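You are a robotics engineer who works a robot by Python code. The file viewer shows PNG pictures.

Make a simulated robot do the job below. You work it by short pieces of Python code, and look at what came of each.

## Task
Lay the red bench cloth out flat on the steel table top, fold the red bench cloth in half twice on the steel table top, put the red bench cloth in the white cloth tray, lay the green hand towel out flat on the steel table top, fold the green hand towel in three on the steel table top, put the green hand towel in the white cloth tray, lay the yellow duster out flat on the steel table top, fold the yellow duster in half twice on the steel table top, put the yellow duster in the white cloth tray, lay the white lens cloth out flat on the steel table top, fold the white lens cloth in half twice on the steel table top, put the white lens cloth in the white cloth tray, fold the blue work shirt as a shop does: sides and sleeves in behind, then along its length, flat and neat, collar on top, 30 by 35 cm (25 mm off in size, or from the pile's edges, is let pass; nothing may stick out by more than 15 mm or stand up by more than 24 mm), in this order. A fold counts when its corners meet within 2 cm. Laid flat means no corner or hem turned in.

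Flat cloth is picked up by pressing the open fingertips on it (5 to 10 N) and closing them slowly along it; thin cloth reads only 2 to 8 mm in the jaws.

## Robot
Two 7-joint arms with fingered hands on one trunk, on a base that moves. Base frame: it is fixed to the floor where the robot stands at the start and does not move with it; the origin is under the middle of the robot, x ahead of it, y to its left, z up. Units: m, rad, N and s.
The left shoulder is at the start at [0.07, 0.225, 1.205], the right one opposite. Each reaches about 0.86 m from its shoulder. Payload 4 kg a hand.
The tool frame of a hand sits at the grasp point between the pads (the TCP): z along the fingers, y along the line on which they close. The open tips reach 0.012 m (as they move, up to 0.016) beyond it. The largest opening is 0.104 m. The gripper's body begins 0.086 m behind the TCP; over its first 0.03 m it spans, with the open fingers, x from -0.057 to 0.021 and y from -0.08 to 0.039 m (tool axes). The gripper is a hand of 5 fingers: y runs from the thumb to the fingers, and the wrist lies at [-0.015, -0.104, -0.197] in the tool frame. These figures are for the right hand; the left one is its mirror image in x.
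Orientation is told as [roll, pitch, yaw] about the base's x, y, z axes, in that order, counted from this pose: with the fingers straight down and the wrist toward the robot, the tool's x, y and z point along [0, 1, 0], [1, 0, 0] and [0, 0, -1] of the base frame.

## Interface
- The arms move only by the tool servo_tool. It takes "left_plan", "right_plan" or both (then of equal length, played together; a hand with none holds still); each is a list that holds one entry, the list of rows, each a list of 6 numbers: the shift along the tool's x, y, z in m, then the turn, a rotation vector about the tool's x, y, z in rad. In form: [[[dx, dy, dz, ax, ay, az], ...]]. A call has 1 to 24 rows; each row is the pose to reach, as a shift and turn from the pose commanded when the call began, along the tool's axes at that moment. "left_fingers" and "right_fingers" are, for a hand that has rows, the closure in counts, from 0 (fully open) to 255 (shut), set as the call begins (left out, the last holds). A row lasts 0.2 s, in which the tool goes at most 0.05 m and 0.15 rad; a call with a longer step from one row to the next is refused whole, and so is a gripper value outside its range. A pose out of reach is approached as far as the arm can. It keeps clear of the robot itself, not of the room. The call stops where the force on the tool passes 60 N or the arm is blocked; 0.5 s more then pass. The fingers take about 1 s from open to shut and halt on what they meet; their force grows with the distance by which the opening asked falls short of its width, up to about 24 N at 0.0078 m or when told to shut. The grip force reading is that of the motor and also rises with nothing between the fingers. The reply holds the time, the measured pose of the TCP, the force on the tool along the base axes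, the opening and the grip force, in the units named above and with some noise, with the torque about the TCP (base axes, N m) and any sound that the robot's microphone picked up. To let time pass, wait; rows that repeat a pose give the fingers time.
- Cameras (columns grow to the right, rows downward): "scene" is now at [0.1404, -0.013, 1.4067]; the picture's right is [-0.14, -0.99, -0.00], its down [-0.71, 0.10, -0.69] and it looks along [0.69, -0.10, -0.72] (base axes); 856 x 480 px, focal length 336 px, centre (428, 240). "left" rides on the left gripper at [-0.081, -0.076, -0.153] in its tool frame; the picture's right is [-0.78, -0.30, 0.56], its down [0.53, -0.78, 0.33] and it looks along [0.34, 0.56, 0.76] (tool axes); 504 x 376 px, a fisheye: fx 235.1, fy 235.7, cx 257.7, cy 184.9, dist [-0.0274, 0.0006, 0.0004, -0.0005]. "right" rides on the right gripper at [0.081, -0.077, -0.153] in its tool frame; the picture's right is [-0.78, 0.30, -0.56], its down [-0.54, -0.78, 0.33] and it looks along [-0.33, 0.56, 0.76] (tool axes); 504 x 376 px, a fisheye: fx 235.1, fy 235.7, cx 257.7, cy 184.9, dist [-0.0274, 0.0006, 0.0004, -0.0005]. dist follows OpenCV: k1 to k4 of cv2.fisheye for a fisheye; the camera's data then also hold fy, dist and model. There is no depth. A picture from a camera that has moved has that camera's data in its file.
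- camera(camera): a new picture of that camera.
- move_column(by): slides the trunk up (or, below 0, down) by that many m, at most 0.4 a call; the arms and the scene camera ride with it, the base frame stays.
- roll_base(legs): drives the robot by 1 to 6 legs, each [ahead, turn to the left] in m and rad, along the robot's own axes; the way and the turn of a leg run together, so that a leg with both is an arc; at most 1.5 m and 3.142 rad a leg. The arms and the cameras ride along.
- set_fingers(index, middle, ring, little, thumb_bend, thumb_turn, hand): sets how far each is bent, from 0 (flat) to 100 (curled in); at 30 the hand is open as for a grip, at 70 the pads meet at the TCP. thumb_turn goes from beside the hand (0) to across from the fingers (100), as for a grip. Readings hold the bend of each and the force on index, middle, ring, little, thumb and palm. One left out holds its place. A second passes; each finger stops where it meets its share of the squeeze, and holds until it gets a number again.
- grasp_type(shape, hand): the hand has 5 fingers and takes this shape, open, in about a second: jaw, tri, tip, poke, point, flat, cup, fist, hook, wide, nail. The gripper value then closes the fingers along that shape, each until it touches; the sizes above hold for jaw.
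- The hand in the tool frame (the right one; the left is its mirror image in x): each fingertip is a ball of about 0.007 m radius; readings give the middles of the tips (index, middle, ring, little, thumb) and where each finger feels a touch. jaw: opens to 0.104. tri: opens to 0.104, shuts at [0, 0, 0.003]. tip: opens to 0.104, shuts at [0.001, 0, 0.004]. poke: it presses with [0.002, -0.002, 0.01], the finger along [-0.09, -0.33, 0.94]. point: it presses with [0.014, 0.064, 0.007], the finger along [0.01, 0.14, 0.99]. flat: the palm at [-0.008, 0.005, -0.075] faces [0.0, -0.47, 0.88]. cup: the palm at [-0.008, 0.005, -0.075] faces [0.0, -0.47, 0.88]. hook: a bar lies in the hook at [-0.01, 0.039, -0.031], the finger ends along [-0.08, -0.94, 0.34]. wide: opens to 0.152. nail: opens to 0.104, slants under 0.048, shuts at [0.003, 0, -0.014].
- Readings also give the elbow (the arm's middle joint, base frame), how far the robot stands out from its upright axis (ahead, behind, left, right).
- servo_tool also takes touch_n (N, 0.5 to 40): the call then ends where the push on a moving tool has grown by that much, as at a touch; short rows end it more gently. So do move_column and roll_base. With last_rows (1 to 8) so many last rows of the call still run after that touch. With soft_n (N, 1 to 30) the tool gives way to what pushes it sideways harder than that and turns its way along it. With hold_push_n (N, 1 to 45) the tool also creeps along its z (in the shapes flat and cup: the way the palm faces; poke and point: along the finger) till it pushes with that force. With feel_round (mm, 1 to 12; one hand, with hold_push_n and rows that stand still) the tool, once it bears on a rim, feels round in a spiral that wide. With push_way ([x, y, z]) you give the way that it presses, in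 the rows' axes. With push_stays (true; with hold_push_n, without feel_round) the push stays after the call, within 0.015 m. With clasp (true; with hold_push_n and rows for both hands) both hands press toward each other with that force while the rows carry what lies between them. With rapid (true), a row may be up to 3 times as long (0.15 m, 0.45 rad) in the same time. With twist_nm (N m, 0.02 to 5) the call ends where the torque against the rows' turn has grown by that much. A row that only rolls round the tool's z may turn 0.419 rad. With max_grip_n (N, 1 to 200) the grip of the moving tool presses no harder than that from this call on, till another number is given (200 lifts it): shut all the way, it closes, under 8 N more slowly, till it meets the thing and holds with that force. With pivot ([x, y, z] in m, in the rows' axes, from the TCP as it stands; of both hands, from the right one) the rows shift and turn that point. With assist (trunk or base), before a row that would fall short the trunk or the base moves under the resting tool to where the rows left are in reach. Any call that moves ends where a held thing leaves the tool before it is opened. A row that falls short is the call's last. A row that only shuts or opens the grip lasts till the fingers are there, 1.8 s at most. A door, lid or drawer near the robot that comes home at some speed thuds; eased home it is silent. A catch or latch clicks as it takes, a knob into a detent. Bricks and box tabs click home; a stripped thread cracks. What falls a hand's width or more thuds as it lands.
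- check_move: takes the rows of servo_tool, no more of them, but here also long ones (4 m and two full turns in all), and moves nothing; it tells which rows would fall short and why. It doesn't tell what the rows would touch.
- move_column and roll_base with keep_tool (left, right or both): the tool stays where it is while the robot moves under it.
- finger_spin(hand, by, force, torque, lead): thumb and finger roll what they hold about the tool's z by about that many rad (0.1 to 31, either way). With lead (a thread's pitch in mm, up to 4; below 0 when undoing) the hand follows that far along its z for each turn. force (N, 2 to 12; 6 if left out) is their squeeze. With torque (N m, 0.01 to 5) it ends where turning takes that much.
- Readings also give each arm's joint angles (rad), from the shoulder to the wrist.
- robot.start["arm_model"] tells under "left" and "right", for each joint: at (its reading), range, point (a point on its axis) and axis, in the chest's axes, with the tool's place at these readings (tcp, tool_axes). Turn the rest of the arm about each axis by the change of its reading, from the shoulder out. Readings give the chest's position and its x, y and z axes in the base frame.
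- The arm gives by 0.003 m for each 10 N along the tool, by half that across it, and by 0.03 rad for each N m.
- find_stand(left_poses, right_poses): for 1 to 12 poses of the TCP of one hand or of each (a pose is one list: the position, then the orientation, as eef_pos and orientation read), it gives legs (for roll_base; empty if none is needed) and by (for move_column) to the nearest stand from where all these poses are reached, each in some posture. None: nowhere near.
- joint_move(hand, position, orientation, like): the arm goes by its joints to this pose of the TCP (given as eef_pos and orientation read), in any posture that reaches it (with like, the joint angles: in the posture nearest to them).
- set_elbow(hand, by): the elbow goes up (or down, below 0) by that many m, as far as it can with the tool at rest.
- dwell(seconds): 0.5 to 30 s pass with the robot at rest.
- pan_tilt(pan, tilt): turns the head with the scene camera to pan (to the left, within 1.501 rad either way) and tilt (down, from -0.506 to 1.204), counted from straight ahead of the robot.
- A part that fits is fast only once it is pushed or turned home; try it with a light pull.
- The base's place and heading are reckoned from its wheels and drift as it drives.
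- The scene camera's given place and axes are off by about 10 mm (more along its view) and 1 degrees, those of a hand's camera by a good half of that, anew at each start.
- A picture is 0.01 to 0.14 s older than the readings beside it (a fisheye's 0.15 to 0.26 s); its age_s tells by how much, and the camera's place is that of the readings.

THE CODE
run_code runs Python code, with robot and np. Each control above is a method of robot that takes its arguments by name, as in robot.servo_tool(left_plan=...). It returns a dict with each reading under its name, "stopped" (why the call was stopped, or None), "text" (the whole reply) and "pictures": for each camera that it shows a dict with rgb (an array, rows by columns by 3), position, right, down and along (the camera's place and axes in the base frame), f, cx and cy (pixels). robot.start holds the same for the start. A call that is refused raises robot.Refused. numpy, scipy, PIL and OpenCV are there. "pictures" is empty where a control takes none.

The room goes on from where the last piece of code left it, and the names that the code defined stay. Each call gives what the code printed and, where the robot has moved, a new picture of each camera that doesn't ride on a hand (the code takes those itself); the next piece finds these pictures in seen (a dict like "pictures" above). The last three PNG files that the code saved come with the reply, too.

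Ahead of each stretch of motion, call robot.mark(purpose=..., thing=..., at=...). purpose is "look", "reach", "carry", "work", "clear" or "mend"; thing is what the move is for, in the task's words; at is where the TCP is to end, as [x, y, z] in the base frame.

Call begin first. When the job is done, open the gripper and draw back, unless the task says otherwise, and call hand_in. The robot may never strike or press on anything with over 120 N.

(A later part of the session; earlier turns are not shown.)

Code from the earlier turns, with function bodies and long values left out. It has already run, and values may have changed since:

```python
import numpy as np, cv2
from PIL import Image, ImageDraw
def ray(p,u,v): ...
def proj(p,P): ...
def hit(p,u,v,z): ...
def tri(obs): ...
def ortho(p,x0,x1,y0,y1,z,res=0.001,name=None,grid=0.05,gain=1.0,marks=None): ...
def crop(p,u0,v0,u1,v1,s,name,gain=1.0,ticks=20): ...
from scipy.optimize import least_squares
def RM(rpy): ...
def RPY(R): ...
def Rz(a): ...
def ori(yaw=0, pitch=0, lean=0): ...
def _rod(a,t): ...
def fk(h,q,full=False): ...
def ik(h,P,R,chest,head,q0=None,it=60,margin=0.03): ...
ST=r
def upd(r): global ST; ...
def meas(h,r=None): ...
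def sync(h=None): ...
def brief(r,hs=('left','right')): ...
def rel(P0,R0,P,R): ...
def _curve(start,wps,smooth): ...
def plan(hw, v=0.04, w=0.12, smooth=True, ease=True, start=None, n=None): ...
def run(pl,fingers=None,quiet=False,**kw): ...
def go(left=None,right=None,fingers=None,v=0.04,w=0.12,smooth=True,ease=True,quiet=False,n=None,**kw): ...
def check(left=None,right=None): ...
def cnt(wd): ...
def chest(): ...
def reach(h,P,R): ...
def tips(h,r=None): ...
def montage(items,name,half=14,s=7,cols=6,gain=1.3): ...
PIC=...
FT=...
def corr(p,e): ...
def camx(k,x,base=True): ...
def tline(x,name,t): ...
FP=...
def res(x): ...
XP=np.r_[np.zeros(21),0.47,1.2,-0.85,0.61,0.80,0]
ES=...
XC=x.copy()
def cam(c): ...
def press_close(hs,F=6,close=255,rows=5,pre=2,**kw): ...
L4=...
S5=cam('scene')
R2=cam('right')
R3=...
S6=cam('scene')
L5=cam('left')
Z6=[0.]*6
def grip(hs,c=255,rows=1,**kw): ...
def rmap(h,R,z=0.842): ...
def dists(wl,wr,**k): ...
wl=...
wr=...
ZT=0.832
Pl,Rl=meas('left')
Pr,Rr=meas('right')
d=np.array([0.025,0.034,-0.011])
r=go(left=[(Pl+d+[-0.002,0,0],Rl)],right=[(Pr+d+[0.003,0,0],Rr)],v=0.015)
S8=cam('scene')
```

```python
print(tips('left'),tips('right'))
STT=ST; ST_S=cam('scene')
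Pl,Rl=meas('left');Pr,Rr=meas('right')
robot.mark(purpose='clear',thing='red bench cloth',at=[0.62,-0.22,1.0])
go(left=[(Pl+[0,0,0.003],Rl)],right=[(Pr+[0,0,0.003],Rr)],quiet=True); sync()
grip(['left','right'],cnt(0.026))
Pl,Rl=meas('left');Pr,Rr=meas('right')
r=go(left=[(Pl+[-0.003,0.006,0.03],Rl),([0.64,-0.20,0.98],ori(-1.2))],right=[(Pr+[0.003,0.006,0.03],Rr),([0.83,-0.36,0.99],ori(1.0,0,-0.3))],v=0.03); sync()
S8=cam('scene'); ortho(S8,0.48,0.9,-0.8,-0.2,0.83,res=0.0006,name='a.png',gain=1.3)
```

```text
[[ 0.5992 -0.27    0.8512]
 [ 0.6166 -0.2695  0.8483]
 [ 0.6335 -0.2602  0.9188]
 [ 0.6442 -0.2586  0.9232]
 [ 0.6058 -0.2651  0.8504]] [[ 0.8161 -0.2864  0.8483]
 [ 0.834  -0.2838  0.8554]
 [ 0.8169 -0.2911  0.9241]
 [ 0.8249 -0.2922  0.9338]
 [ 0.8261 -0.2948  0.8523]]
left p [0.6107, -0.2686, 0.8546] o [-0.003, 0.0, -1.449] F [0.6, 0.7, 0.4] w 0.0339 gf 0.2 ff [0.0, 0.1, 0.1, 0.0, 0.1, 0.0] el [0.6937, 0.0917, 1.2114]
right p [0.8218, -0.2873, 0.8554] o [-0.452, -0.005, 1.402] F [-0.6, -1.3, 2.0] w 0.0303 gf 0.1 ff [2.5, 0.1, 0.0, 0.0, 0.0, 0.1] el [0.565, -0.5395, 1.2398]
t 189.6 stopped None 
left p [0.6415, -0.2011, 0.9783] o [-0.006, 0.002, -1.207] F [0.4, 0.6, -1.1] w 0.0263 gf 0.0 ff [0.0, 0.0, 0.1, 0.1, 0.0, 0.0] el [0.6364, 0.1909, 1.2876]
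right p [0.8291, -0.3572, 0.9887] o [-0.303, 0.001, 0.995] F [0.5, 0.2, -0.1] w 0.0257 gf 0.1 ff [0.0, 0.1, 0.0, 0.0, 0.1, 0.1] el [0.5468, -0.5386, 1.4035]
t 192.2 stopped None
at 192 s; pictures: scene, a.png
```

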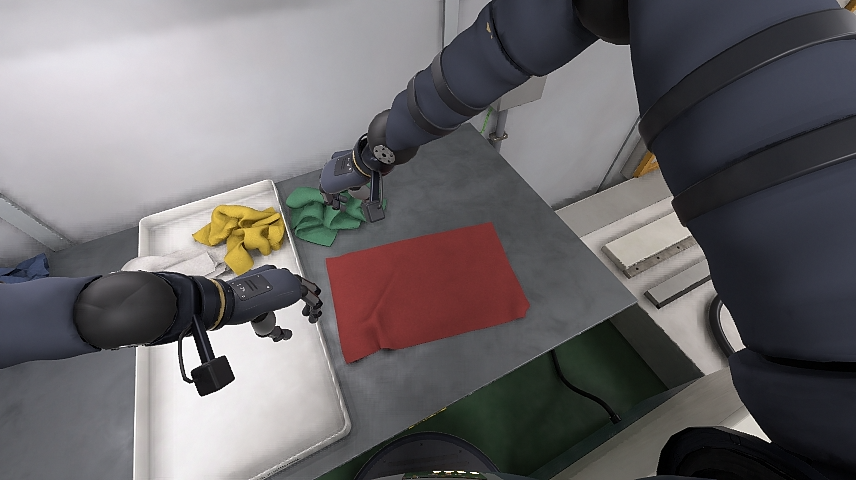

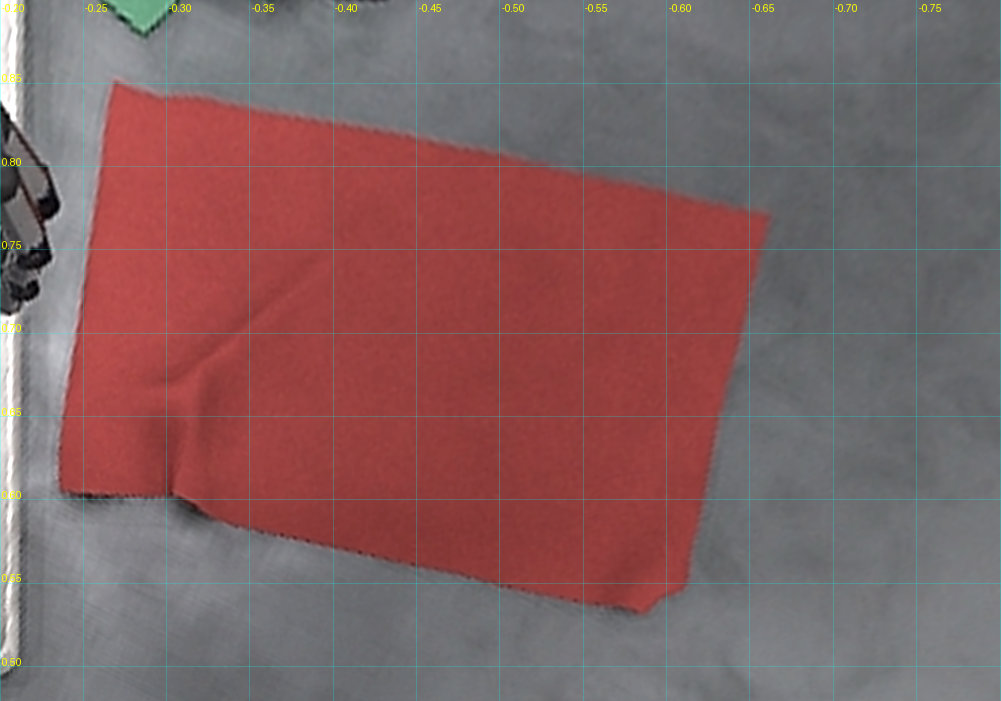

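```python
ZT=0.8415
S9=cam('scene');L9=cam('left');R9=cam('right'); ST9=ST
C0=[np.array(p) for p in ([0.851,-0.269,0.83],[0.771,-0.661,0.83],[0.604,-0.237,0.83])]
it=[]
for p,n in((S9,'S'),(L9,'L'),(R9,'R')):
    for i,c in enumerate(C0): it.append((p,np.clip(proj(p,c),-40,900),n+str(i)))
tl=tips('left');tr=tips('right')
it+=[(S9,proj(S9,tl[4]),'S Lth'),(S9,proj(S9,tl[0]),'S Lix'),(S9,proj(S9,tr[4]),'S Rth')]
it+=[(L9,proj(L9,tl[k]),'L %d'%k) for k in (0,1,4)]+[(R9,proj(R9,tr[k]),'R %d'%k) for k in (0,1,4)]
it=[t for t in it if 0<t[1][0]<t[0]['rgb'].shape[1] and 0<t[1][1]<t[0]['rgb'].shape[0]]
montage(it,'a.png',half=17,s=6,gain=1.5)
for t in it: print(t[2],np.round(t[1],1))
```

```text
S0 [325.7 257.9]
S1 [490.8 221.5]
S2 [347.2 363.9]
L0 [205.9 218.2]
L1 [246.2  65.1]
L2 [336.7 214.5]
R0 [180.5 173.4]
R2 [ 11.5 120.5]
S Lth [286.2 334.7]
S Lix [312. 320.]
S Rth [363.8 205.5]
L 0 [253.6 199. ]
L 1 [237.9 208.4]
L 4 [258.5 245.4]
R 0 [258.8 211.9]
R 1 [275.4 221.4]
R 4 [253.6 260.7]
at 192 s; pictures: a.png
```

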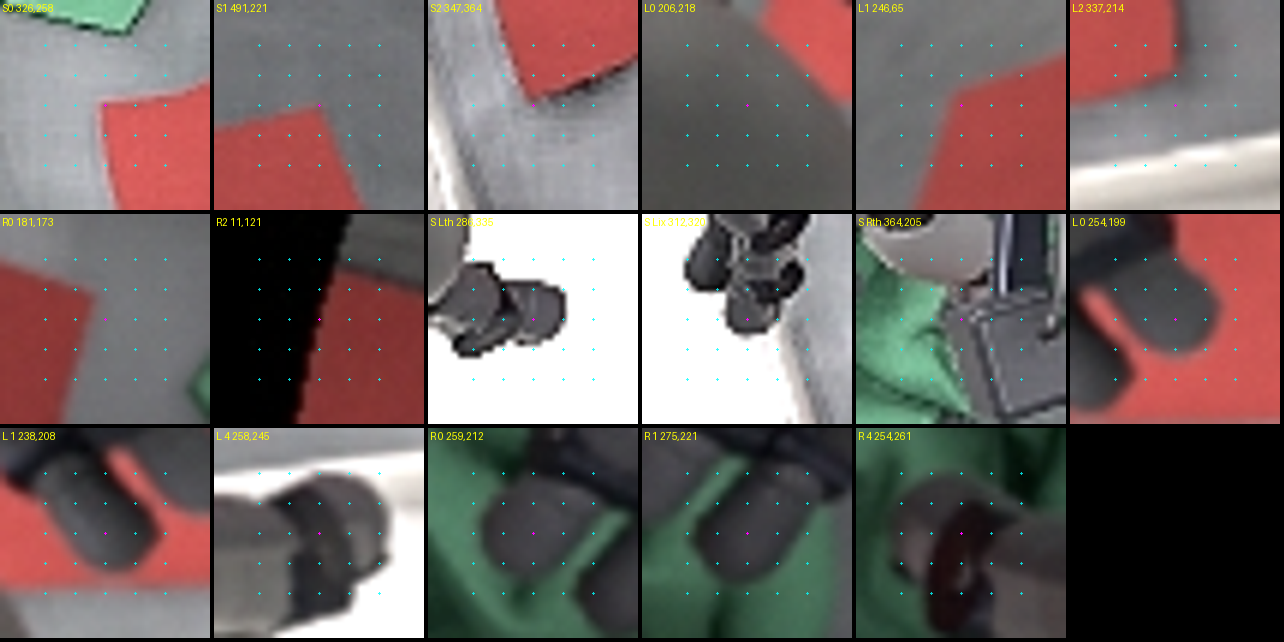

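```python
PIC.update({'S9':(S9['raw'],'scene',1),'L9':(L9['raw'],'left',1),'R9':(R9['raw'],'right',1),'S6':(S6['raw'],'scene',1),'L5':(L5['raw'],'left',1),'S5':(S5['raw'],'scene',1),'R3':(R3['raw'],'right',1),'L4':(L4['raw'],'left',1),'R2':(R2['raw'],'right',1)})
T6=np.array([0.8624,-0.5139,0.9517])+np.array([[0.009,0.0265,0.004],[-0.009,0.0265,0.004],[0,-0.0265,0.0035]])@RM([1.201,0,-0.295]).T
FT+=[('S9',tl[4],286.3,333.8),('S9',tl[0],312.5,318.2),('L9',tl[0],254.2,197.5),('L9',tl[1],239.7,207.5),('L9',tl[4],261.2,243.2),('R9',tr[0],258,211.8),('R9',tr[1],273.5,222.2),('R9',tr[4],251,260.5),
('S6',T6[2],417,159),('S6',T6[0],411.5,138),('S6',T6[1],415,144),('L5',T6[2],377.5,305.5),('L5',T6[1],364.5,292)]
FZ=[[('S9',325.2,257.7),('R9',179.5,169.2)],[('S9',491.5,221.2),('L9',244.5,63.2)]]
FP+=[[('S9',346.7,363.7),('L9',338,207.8)]]
res0=res
def res1(x):
    r=list(res0(x)); r.append((x[25]-ZT)/0.0003)
    for obs in FZ:
        cs=[(camx(k,x),u,v) for k,u,v in obs]; X,_=tri(cs); X[2]=ZT+0.002
        for q,u,v in cs: r+=list((proj(q,X)-[u,v])/0.7)
    return np.array(r)
XP[25]=ZT
for rng in (3,):
    x=least_squares(res1,XC,loss='soft_l1',f_scale=1.5).x
print(x[:18].reshape(3,6),x[18:21],x[21:])
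r=res1(x); n=2*len(FT); print(r[:n].round(1)); o=n
for k,nm,ts,uv in ES: print(k,nm,np.median(r[o:o+8]).round(1),end='; '); o+=8
print(r[o:-36].round(1),r[-9:].round(1))
for obs in FP+FZ: print(tri([(camx(k,x),u,v) for k,u,v in obs]))
```

```text
[[ 0.0087 -0.0022  0.0095  0.0117  0.008   0.0016]
 [-0.0008 -0.0021  0.0038  0.006   0.0045 -0.0115]
 [ 0.011  -0.0048  0.0076 -0.0017 -0.0043  0.0001]] [-0.0046 -0.0131  0.0024] [ 0.4562  1.1353 -0.813   0.5508  0.8411 -0.003 ]
[ 0.6 -0.9 -2.  -0.5  0.9  1.   0.4 -0.2  1.1  0.  -1.  -1.8  0.7 -1.2
  0.1  0.5  1.3  0.4  1.2  0.6 -0.  -3.2 -1.   0.2 -0.7  0.1 -1.1  0.3
  0.5 -0.8  0.6 -0.2 -0.2  0.1  0.6 -0.1  0.2  0.9 -0.3  0.8 -1.1  0.1
 -2.2  0.2  0.2  0.   1.2 -0.8  1.8 -0.2  1.3  1.   0.8  1.8  0.8  2.2
 -0.4 -1.2  0.5  0.2]
S0 B 0.1; S0 R -0.1; S1 B 0.1; S1 R 0.6; S1 F 0.0; S3 B -0.1; S3 R 0.4; L0 F -0.3; L0 B 0.2; L0 L -0.5; L1 B -0.1; L1 L 0.5; R0 F -0.1; R0 B 0.0; R0 R 0.7; R1 F 0.2; R1 B 0.2; R1 R -3.2; [ 1.9 -0.1 -0.2  0.1 -0.9 -0.2 -0.1  0.1 -0.6 -1.1 -0.9  0.2  1.   0.5
 -0.   0.2 -0.3 -0.1] [-1.2  0.3  0.6 -0.6  0.3 -0.3 -1.1  0.2 -0.6]
(array([0.7621, 0.2674, 0.8474]), [0.0023, 0.0005, 0.002])
(array([ 0.8675, -0.2911,  0.8426]), [0.0006, 0.0029, 0.0028, 0.0021])
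(array([ 0.5948, -0.237 ,  0.8528]), [0.0004, 0.0004])
(array([ 0.8396, -0.2676,  0.8451]), [0.0002, 0.0002])
(array([ 0.764 , -0.6555,  0.8422]), [0.0012, 0.0012])
at 192 s; pictures: none, as the robot has not moved
```

```python
XC=x.copy()
S9=cam('scene'); ortho(S9,0.46,0.66,-0.68,-0.48,ZT+0.002,res=0.0003,name='a.png',gain=1.3,grid=0.02)
c,hd=chest()
R_=ori(0.6); P_=[0.555,-0.575,0.90]
for q0 in ([0.25,0.43,-0.3,2.2,0.78,-1.07,1.0],[0.3,0.9,-0.9,1.8,1.0,-1.0,0.5]):
    q,e,el=ik('right',P_,R_,c,hd,q0); print(q,e,el)
robot.mark(purpose='reach',thing='red bench cloth, turned-under corner',at=P_)
r=upd(robot.joint_move(hand='right',position=P_,orientation=[float(v) for v in RPY(R_)],like=[float(v) for v in q])); brief(r,['right']); sync(); print(r['right_joint angles'])
R5=cam('right'); crop(R5,120,150,400,376,4,'b.png',gain=1.5)
```

```text
[ 0.0875  1.0288 -0.4832  2.1195  1.107  -0.9442 -0.3107] 0.00021385748777080925 [ 0.1807 -0.738   1.1107]
[ 0.3906  1.1941 -0.8902  2.1204  1.1284 -0.7426 -0.1773] 0.00012150647437104936 [ 0.2007 -0.7703  1.1658]
right p [0.5545, -0.575, 0.9005] o [-0.001, -0.002, 0.595] F [0.8, -0.3, 0.5] w 0.0257 gf 0.1 ff [0.0, 0.0, 0.0, 0.0, 0.0, 0.0] el [0.2004, -0.7692, 1.1689]
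t 196.4 stopped None 
[0.398, 1.192, -0.902, 2.121, 1.115, -0.737, -0.166]
at 196 s; pictures: scene, a.png, b.png
```

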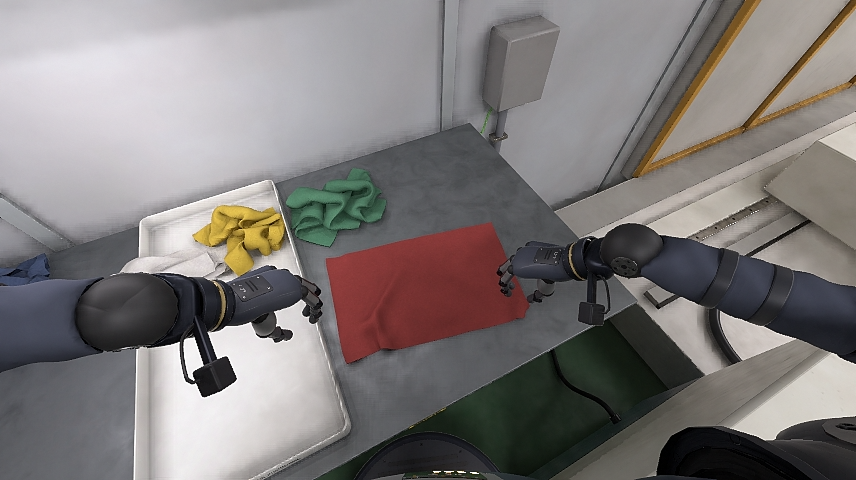

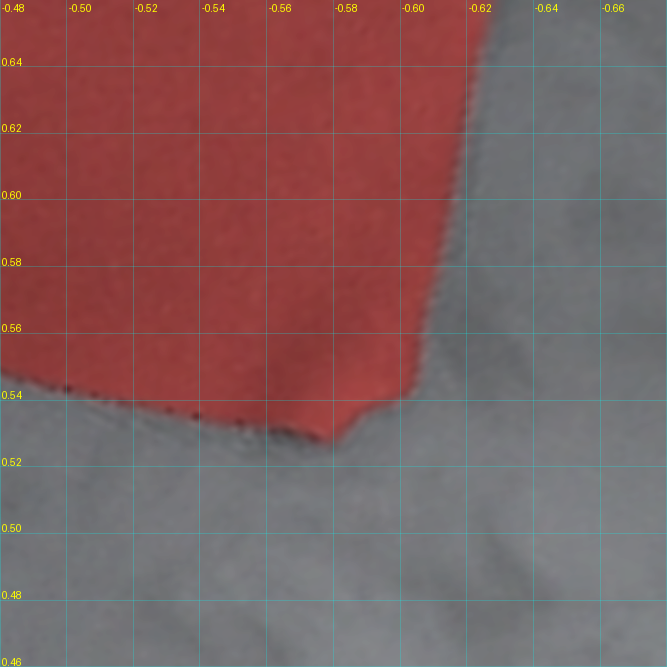

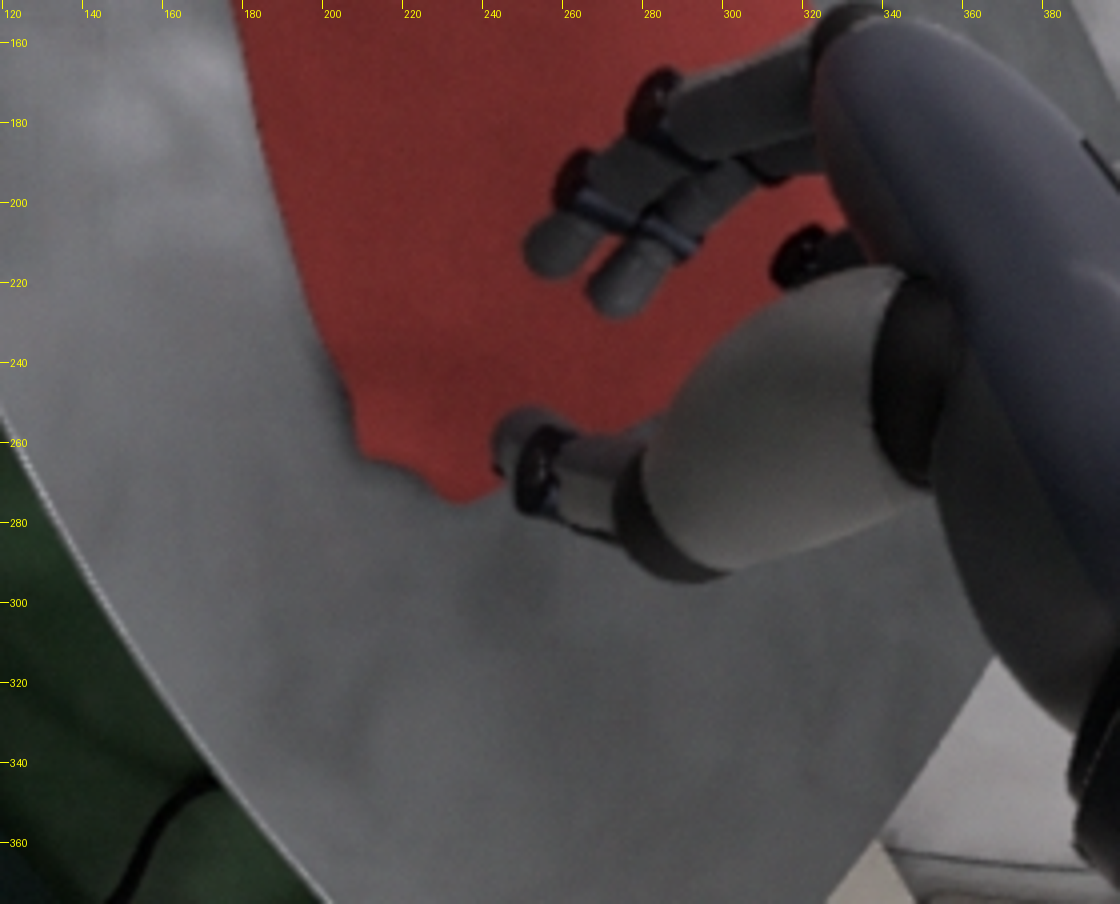

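```python
print(tri([(R5,209,263),(S9,*proj(S9,[0.527,-0.579,ZT+0.002]))]),tri([(R5,234,275),(S9,*proj(S9,[0.542,-0.604,ZT+0.002]))]))
def pinch(hs,F=5,g=7.5,pre=3,rows=5):
    r=upd(robot.servo_tool(**{h+'_plan':[[Z6]*pre] for h in hs},hold_push_n=F)); brief(r,hs)
    r=upd(robot.servo_tool(**{h+'_plan':[[Z6]*rows] for h in hs},**{h+'_fingers':255 for h in hs},hold_push_n=F,max_grip_n=g)); brief(r,hs)
    for h in hs: sync(h); print(np.array(r[h+'_fingertips'])[[0,1,4]].tolist())
    return r
go(right=[([0.567,-0.568,0.860],ori(0.6))],v=0.025,quiet=True); sync()
pinch(['right'])
R5=cam('right'); crop(R5,160,170,340,320,5,'b.png',gain=1.7)
```

```text
(array([ 0.5255, -0.5776,  0.8452]), [0.0012, 0.0012]) (array([ 0.5395, -0.6002,  0.8494]), [0.0011, 0.0011])
right p [0.5702, -0.5675, 0.8539] o [-0.004, 0.001, 0.606] F [-0.5, 0.4, 0.2] w 0.0257 gf 0.0 ff [0.1, 0.0, 0.0, 0.0, 0.0, 0.0] el [0.2147, -0.7579, 1.1337]
t 198.3 stopped None 
right p [0.5688, -0.5668, 0.8519] o [0.002, 0.002, 0.606] F [0.1, 0.5, 3.3] w 0.0 gf 7.8 ff [0.1, 0.1, 0.0, 0.1, 0.0, 0.0] el [0.2185, -0.7579, 1.1331]
t 200.6 stopped None 
[[0.0092, 0.0007, 0.0036], [-0.0095, -0.0019, 0.0036], [0.0007, -0.0017, 0.002]]
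at 201 s; pictures: scene, b.png
```

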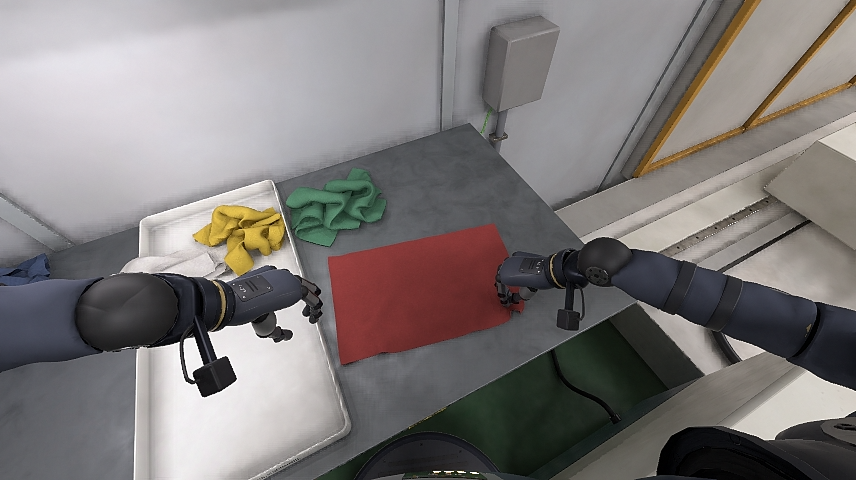

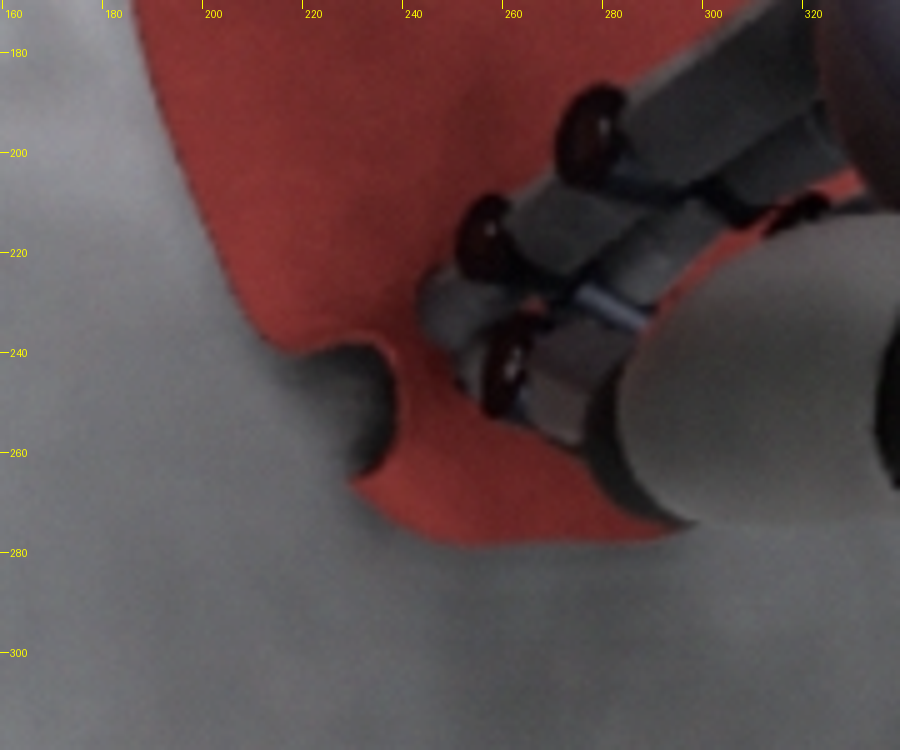

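```python
P,R=meas('right')
r=go(right=[(P+[0.004,0.003,0.03],R)],v=0.012); sync(); print(r['right_fingertips'])
R5=cam('right'); crop(R5,160,170,340,320,5,'b.png',gain=1.7)
S9=cam('scene'); crop(S9,470,250,560,335,8,'c.png',gain=1.5)
```

```text
right p [0.5726, -0.566, 0.8812] o [0.003, 0.0, 0.606] F [0.5, -0.3, -0.5] w 0.0 gf 7.5 ff [0.0, 0.0, 0.0, 0.0, 0.0, 0.0] el [0.2176, -0.7612, 1.1424]
t 202.1 stopped None 
[[0.0089, 0.0028, 0.0042], [-0.0089, 0.0015, 0.0029], [-0.025, -0.0078, -0.0592], [-0.0364, -0.008, -0.0655], [0.0007, -0.0017, 0.002]]
at 202 s; pictures: scene, b.png, c.png
```

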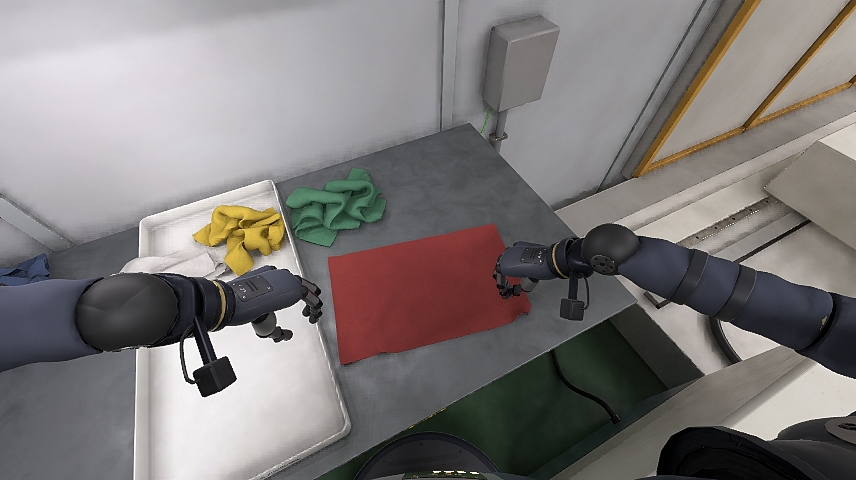

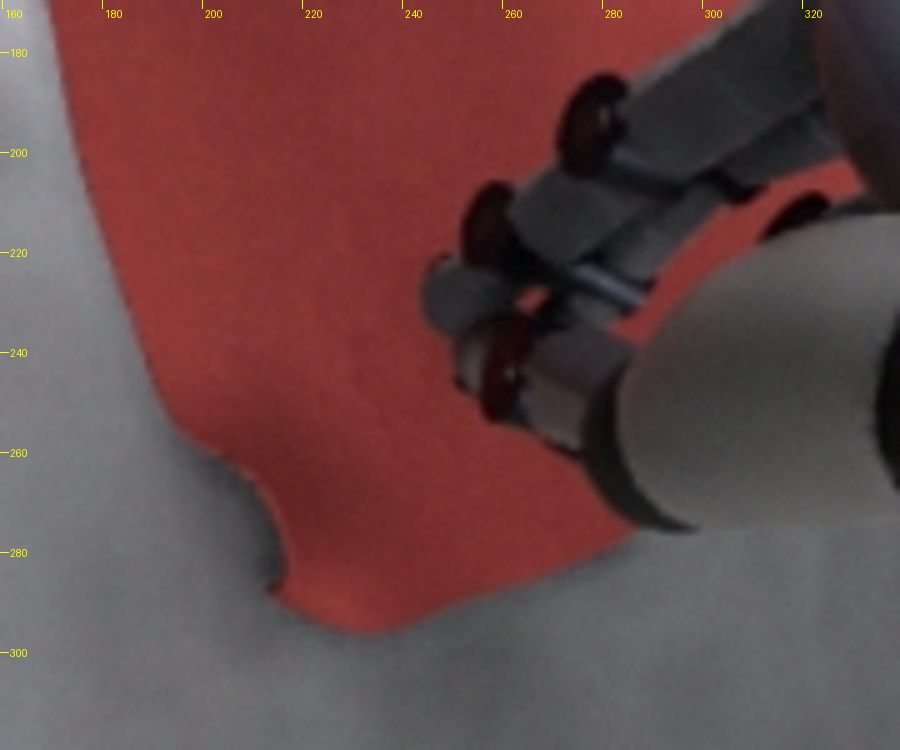

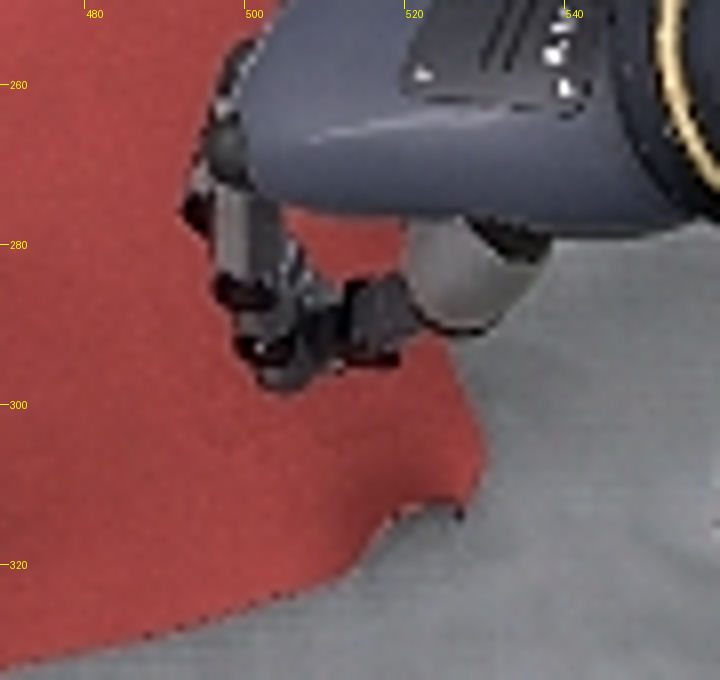

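```python
L6=cam('left'); uv=proj(L6,[0.535,-0.59,0.85]); print(uv)
crop(L6,int(uv[0])-40,max(0,int(uv[1])-30),int(uv[0])+40,int(uv[1])+40,10,'a.png',gain=1.5,ticks=10)
R5=cam('right'); crop(R5,180,235,280,310,9,'b.png',gain=2.2,ticks=10)
S9=cam('scene')
for a,b in (((213,287),(527,314)),((232,296),(530.5,306)),((210,265),(519,314))): print(tri([(R5,*a),(S9,*b)]))
```

```text
[332.4726  36.0804]
(array([ 0.528 , -0.5855,  0.8481]), [0.0003, 0.0003])
(array([ 0.5391, -0.6026,  0.8468]), [0.0004, 0.0004])
(array([ 0.5321, -0.5665,  0.859 ]), [0.0005, 0.0005])
at 202 s; pictures: a.png, b.png
```

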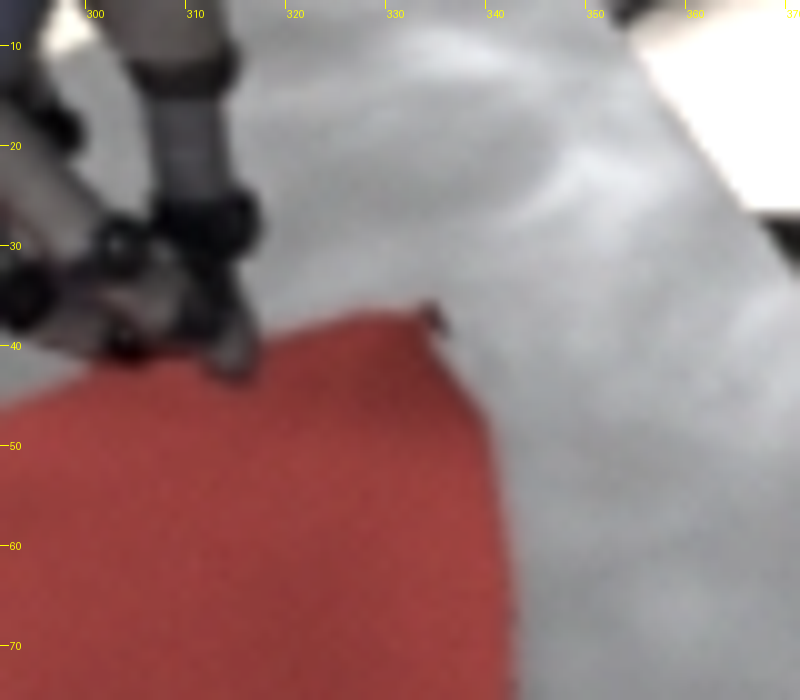

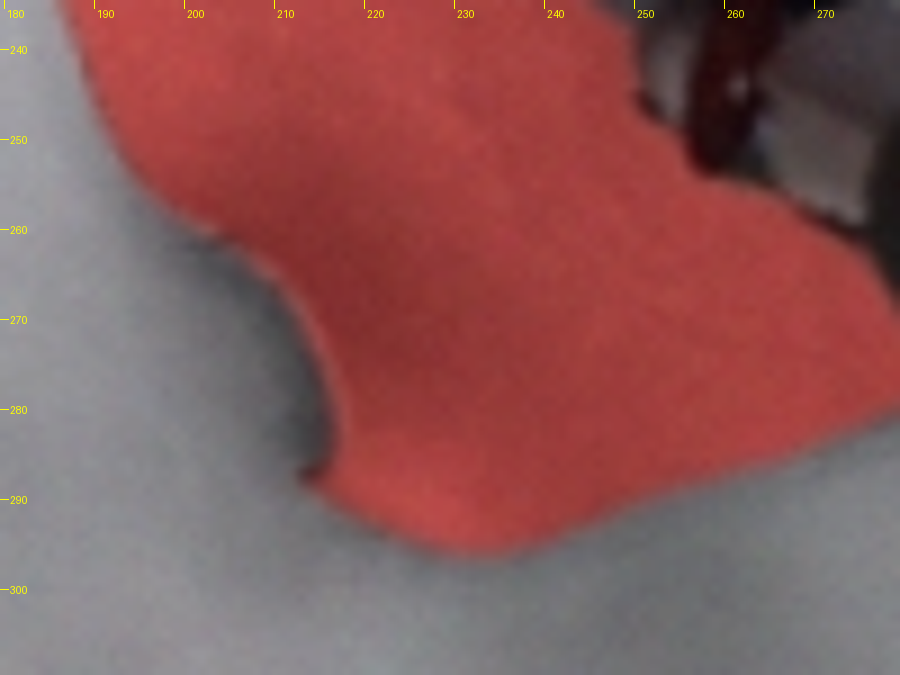

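```python
robot.mark(purpose='work',thing='red bench cloth, press the corner flat',at=[0.541,-0.573,0.853])
R=ori(0.6)
go(right=[([0.543,-0.572,0.878],R),([0.541,-0.573,0.858],R)],v=0.015,quiet=True); sync()
r=upd(robot.servo_tool(right_plan=[[[Z6]*5][0]],hold_push_n=4)); brief(r,['right']); sync()
R5=cam('right'); crop(R5,180,190,320,310,7,'b.png',gain=2)
```

```text
right p [0.5409, -0.5732, 0.8524] o [0.0, -0.002, 0.596] F [0.4, -0.5, 4.1] w 0.0 gf 7.4 ff [0.0, 0.0, 0.0, 0.1, 0.0, 0.0] el [0.1957, -0.7651, 1.1505]
t 205.4 stopped None
at 205 s; pictures: scene, b.png
```

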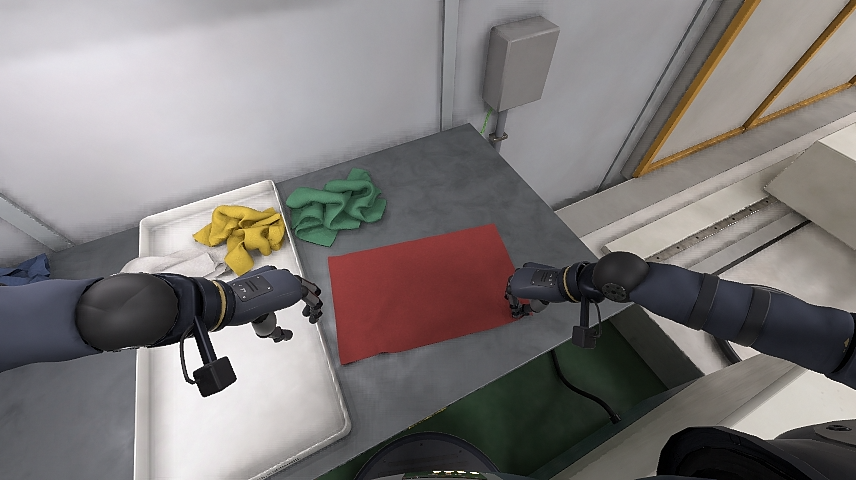

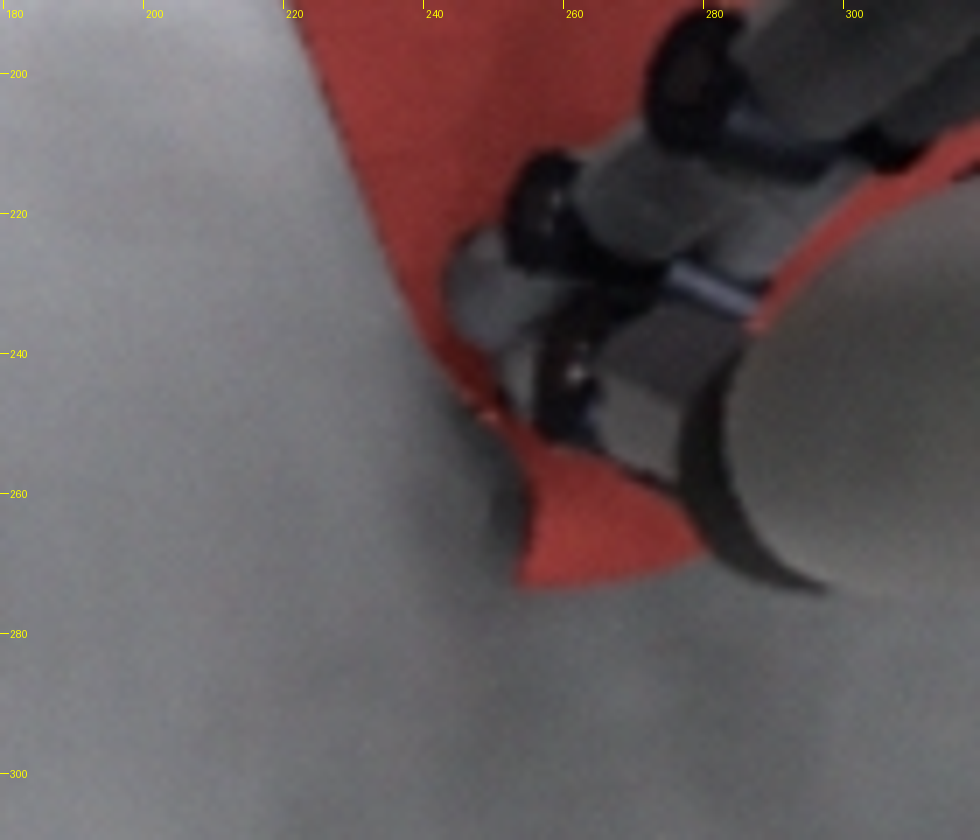

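```python
robot.mark(purpose='clear',thing='red bench cloth',at=[0.75,-0.66,0.93])
P,R=meas('right')
go(right=[(P+[0,0,0.025],R),([0.65,-0.63,0.92],R),([0.75,-0.66,0.93],R)],fingers={'right':255},v=0.035); sync()
S9=cam('scene'); ortho(S9,0.48,0.9,-0.75,-0.2,ZT+0.002,res=0.0006,name='a.png',gain=1.3)
R5=cam('right'); crop(R5,0,100,400,376,3,'b.png',gain=1.6)
```

```text
right p [0.7499, -0.6578, 0.929] o [-0.002, 0.005, 0.599] F [0.7, -0.5, -0.6] w 0.0 gf 7.2 ff [0.0, 0.0, 0.1, 0.0, 0.0, 0.0] el [0.3597, -0.7334, 1.1262]
t 207.8 stopped None
at 211 s; pictures: scene, a.png, b.png
```

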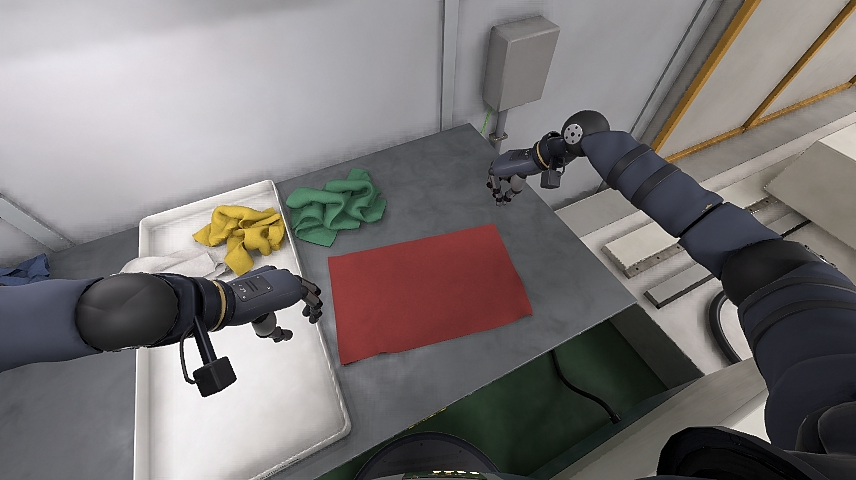

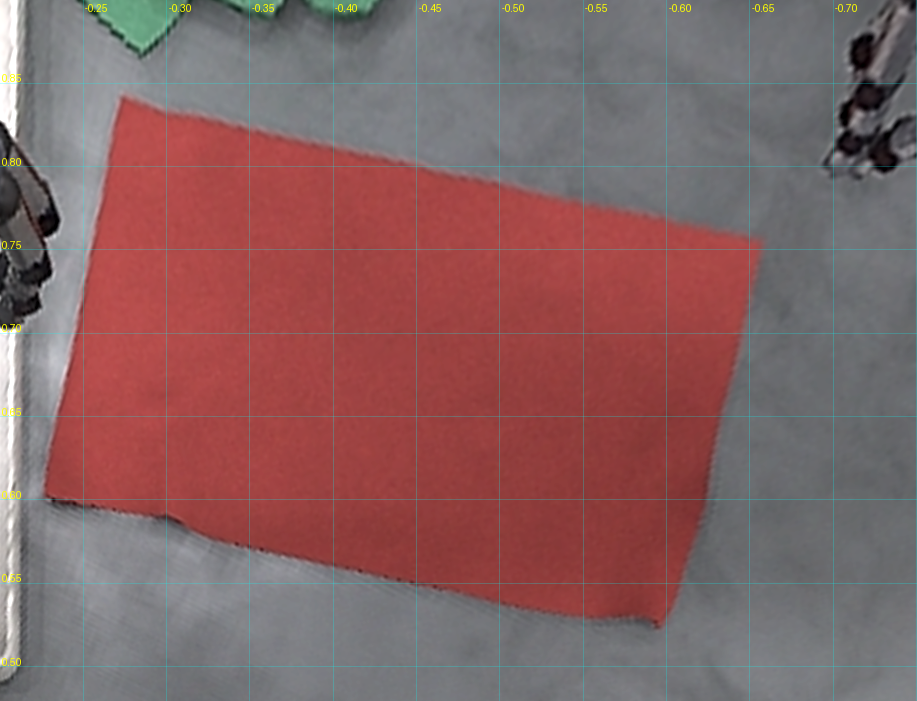

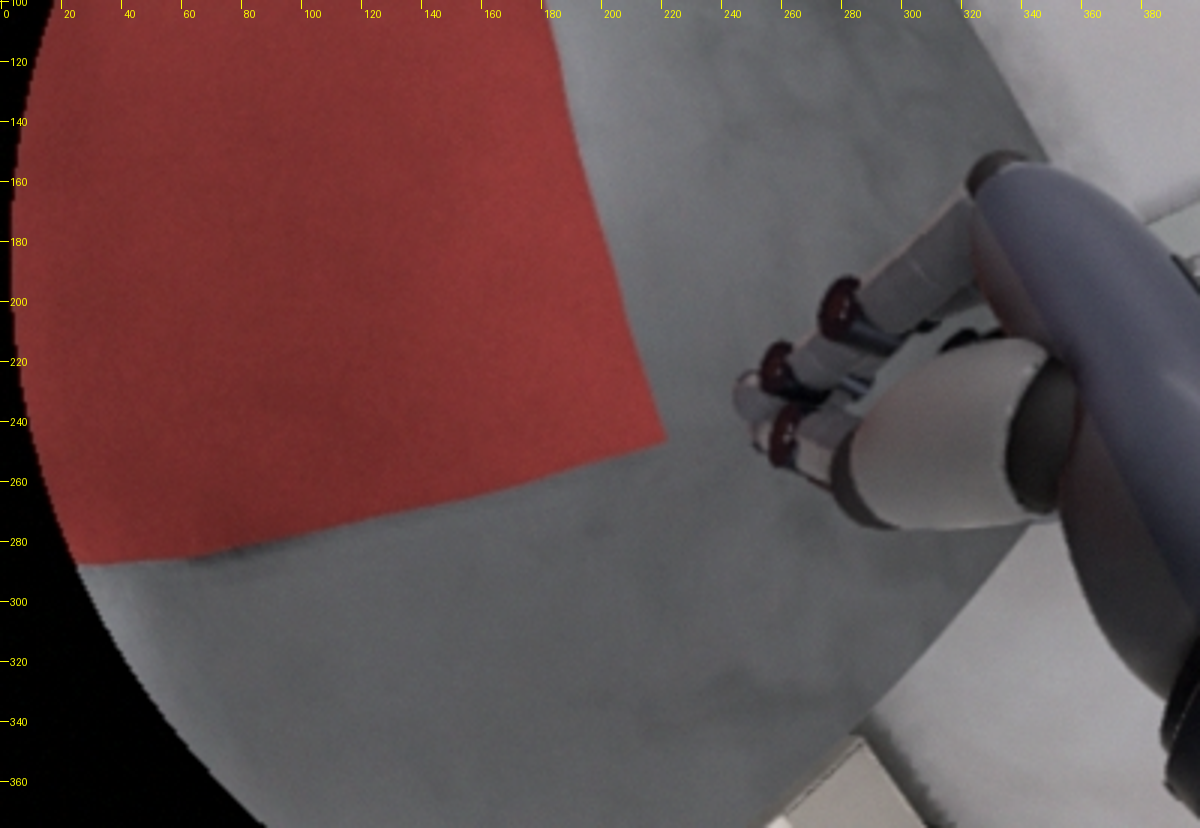

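```python
def mask_of(im,col):
    a=im.astype(float); R_,G_,B_=a[...,0],a[...,1],a[...,2]
    if col=='red': return (R_>1.45*G_)&(R_>50)
    if col=='green': return (G_>1.3*R_)&(G_>1.1*B_)&(G_>45)
    if col=='yellow': return (R_>1.6*B_)&(G_>1.4*B_)&(R_>70)
    if col=='white': return (a.min(2)>165)
    if col=='blue': return (B_>1.35*R_)&(B_>40)
def quad(p,col,box=(0.45,1.0,-0.82,-0.218),z=None,res=0.001):
    z=z or ZT+0.002
    im=ortho(p,*box,z,res=res); m=mask_of(im,col).astype(np.uint8)
    m=cv2.morphologyEx(m,cv2.MORPH_OPEN,np.ones((3,3),np.uint8))
    cs,_=cv2.findContours(m,cv2.RETR_EXTERNAL,cv2.CHAIN_APPROX_NONE); c=max(cs,key=cv2.contourArea)
    pts=np.c_[box[1]-c[:,0,1]*res,box[3]-c[:,0,0]*res]
    (cx,cy),(w,h),a=cv2.minAreaRect((pts*1000).astype(np.float32)); bx=cv2.boxPoints(((cx,cy),(w,h),a))/1000
    ctr=bx.mean(0); out=[]
    for b in bx:
        i=np.argmin(np.linalg.norm(bx-b,axis=1)); e=[(b-bx[(i+k)%4])/np.linalg.norm(b-bx[(i+k)%4]) for k in(1,3)]
        out.append(pts[np.argmax(pts@(e[0]+e[1]))])
    out=np.array(out); ang=np.arctan2(*(out-ctr).T[::-1]); o=np.argsort((ang-0)%(2*np.pi))
    print('size',round(w),round(h),'fill',round(cv2.contourArea(c)*res*res*1e6/(w*h),3))
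    return out[o]   # far-left, near-left, near-right, far-right
Q=quad(S9,'red'); print(Q)
def unit(v): return np.array(v,float)/np.linalg.norm(v)
def corner_pose(Q,i,d,yaw_near):
    u=unit(unit(Q[(i+1)%4]-Q[i])+unit(Q[(i-1)%4]-Q[i])); p=Q[i]+d*u
    y=np.arctan2(u[1],u[0])+np.pi/2; y=y+np.pi*np.round((yaw_near-y)/np.pi)
    return p,y
pD,yD=corner_pose(Q,2,0.030,-0.9); pC,yC=corner_pose(Q,3,0.030,0.6); print(pD,yD,pC,yC)
wl=[([0.60,-0.42,0.96],ori(-1.05)),([*pD,0.90],ori(yD)),([*pD,0.853],ori(yD))]
wr=[([*pC,0.92],ori(yC)),([*pC,0.90],ori(yC)),([*pC,0.853],ori(yC))]
r=check(left=wl,right=wr)
```

```text
size 396 248 fill 0.966
[[ 0.841 -0.273]
 [ 0.603 -0.227]
 [ 0.525 -0.596]
 [ 0.754 -0.657]]
[ 0.5506 -0.5803] -1.0197212340728483 [ 0.7385 -0.6313] 0.5438322971370639
every row is in reach
left fingertips at the last pose, as now bent (base frame): [[0.552, -0.601, 0.851], [0.567, -0.592, 0.851], [0.567, -0.56, 0.91], [0.575, -0.553, 0.917], [0.538, -0.561, 0.852]]
right fingertips at the last pose, as now bent (base frame): [[0.735, -0.625, 0.849], [0.744, -0.639, 0.849], [0.746, -0.657, 0.913], [0.751, -0.667, 0.919], [0.736, -0.635, 0.849]]
at 213 s; pictures: scene
```

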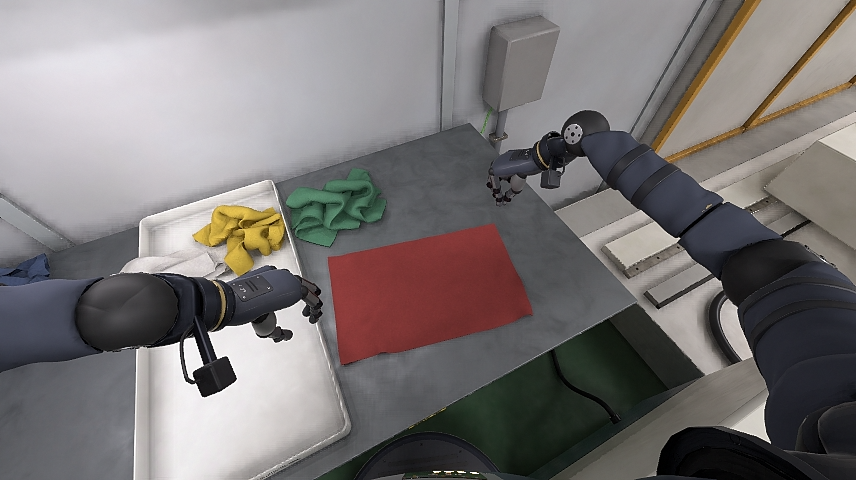

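```python
def pinch(hs,F=6,g=7.5,rows=5):
    for k in range(2):
        if min(ST[h+'_force'][2] for h in hs)>F*0.65: break
        r=upd(robot.servo_tool(**{h+'_plan':[[Z6]*3] for h in hs},hold_push_n=F)); print('press',[(r[h+'_eef_pos'][2],r[h+'_force'][2]) for h in hs])
    r=upd(robot.servo_tool(**{h+'_plan':[[Z6]*rows] for h in hs},**{h+'_fingers':255 for h in hs},hold_push_n=F,max_grip_n=g)); brief(r,hs)
    for h in hs: sync(h); print(h,'gap',gap(h))
    return r
def gap(h):
    t=np.array(ST[h+'_fingertips']); return [round(float(np.linalg.norm(t[k]-t[4])),4) for k in(0,1)]
def hands(n='a.png',box=(150,140,370,320),s=3,gain=1.6):
    global LL,RR
    LL=cam('left');RR=cam('right'); ims=[]
    for p in (LL,RR):
        crop(p,*box,s,'_t.png',gain=gain); ims.append(Image.open('_t.png').copy())
    M=Image.new('RGB',(ims[0].width*2+6,ims[0].height)); M.paste(ims[0],(0,0)); M.paste(ims[1],(ims[0].width+6,0)); M.save(n)
    import os; os.remove('_t.png')
pD=np.array([0.548,-0.583])
wl=[([0.60,-0.42,0.96],ori(-1.05)),([*pD,0.885],ori(yD)),([*pD,0.8505],ori(yD))]
wr=[([*pC,0.92],ori(yC)),([*pC,0.885],ori(yC)),([*pC,0.8505],ori(yC))]
robot.mark(purpose='reach',thing='red bench cloth, right-hand corners',at=wr[-1][0])
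go(left=wl,right=wr,fingers={'left':cnt(0.042),'right':cnt(0.042)},v=0.035)
hands('a.png')
pinch(['left','right'])
hands('b.png')
```

```text
left p [0.5468, -0.5819, 0.8536] o [0.0, -0.006, -1.024] F [-0.4, -0.4, 1.3] w 0.0413 gf 0.1 ff [0.0, 0.0, 0.1, 0.0, 0.0, 0.0] el [0.6151, -0.1963, 1.0849]
right p [0.7392, -0.6313, 0.8527] o [-0.003, -0.007, 0.547] F [-0.8, 0.0, 4.8] w 0.0427 gf 0.1 ff [0.0, 0.0, 0.0, 0.1, 0.1, 0.0] el [0.3526, -0.7155, 1.0991]
t 216.9 stopped None 
press [(0.8531, 5.3), (0.853, 6.0)]
left p [0.5492, -0.5816, 0.8544] o [0.003, -0.011, -1.025] F [3.5, -1.9, 5.2] w 0.0094 gf 0.1 ff [0.0, 0.1, 0.0, 0.0, 0.0, 0.0] el [0.6151, -0.1963, 1.0849]
right p [0.7383, -0.6323, 0.8535] o [-0.004, 0.0, 0.545] F [-2.9, -0.4, 8.1] w 0.009 gf 0.1 ff [0.1, 0.0, 0.1, 0.1, 0.0, 0.0] el [0.353, -0.7145, 1.1013]
t 219.5 stopped None 
left gap [0.026, 0.0294]
right gap [0.0307, 0.0294]
at 221 s; pictures: scene, a.png, b.png
```

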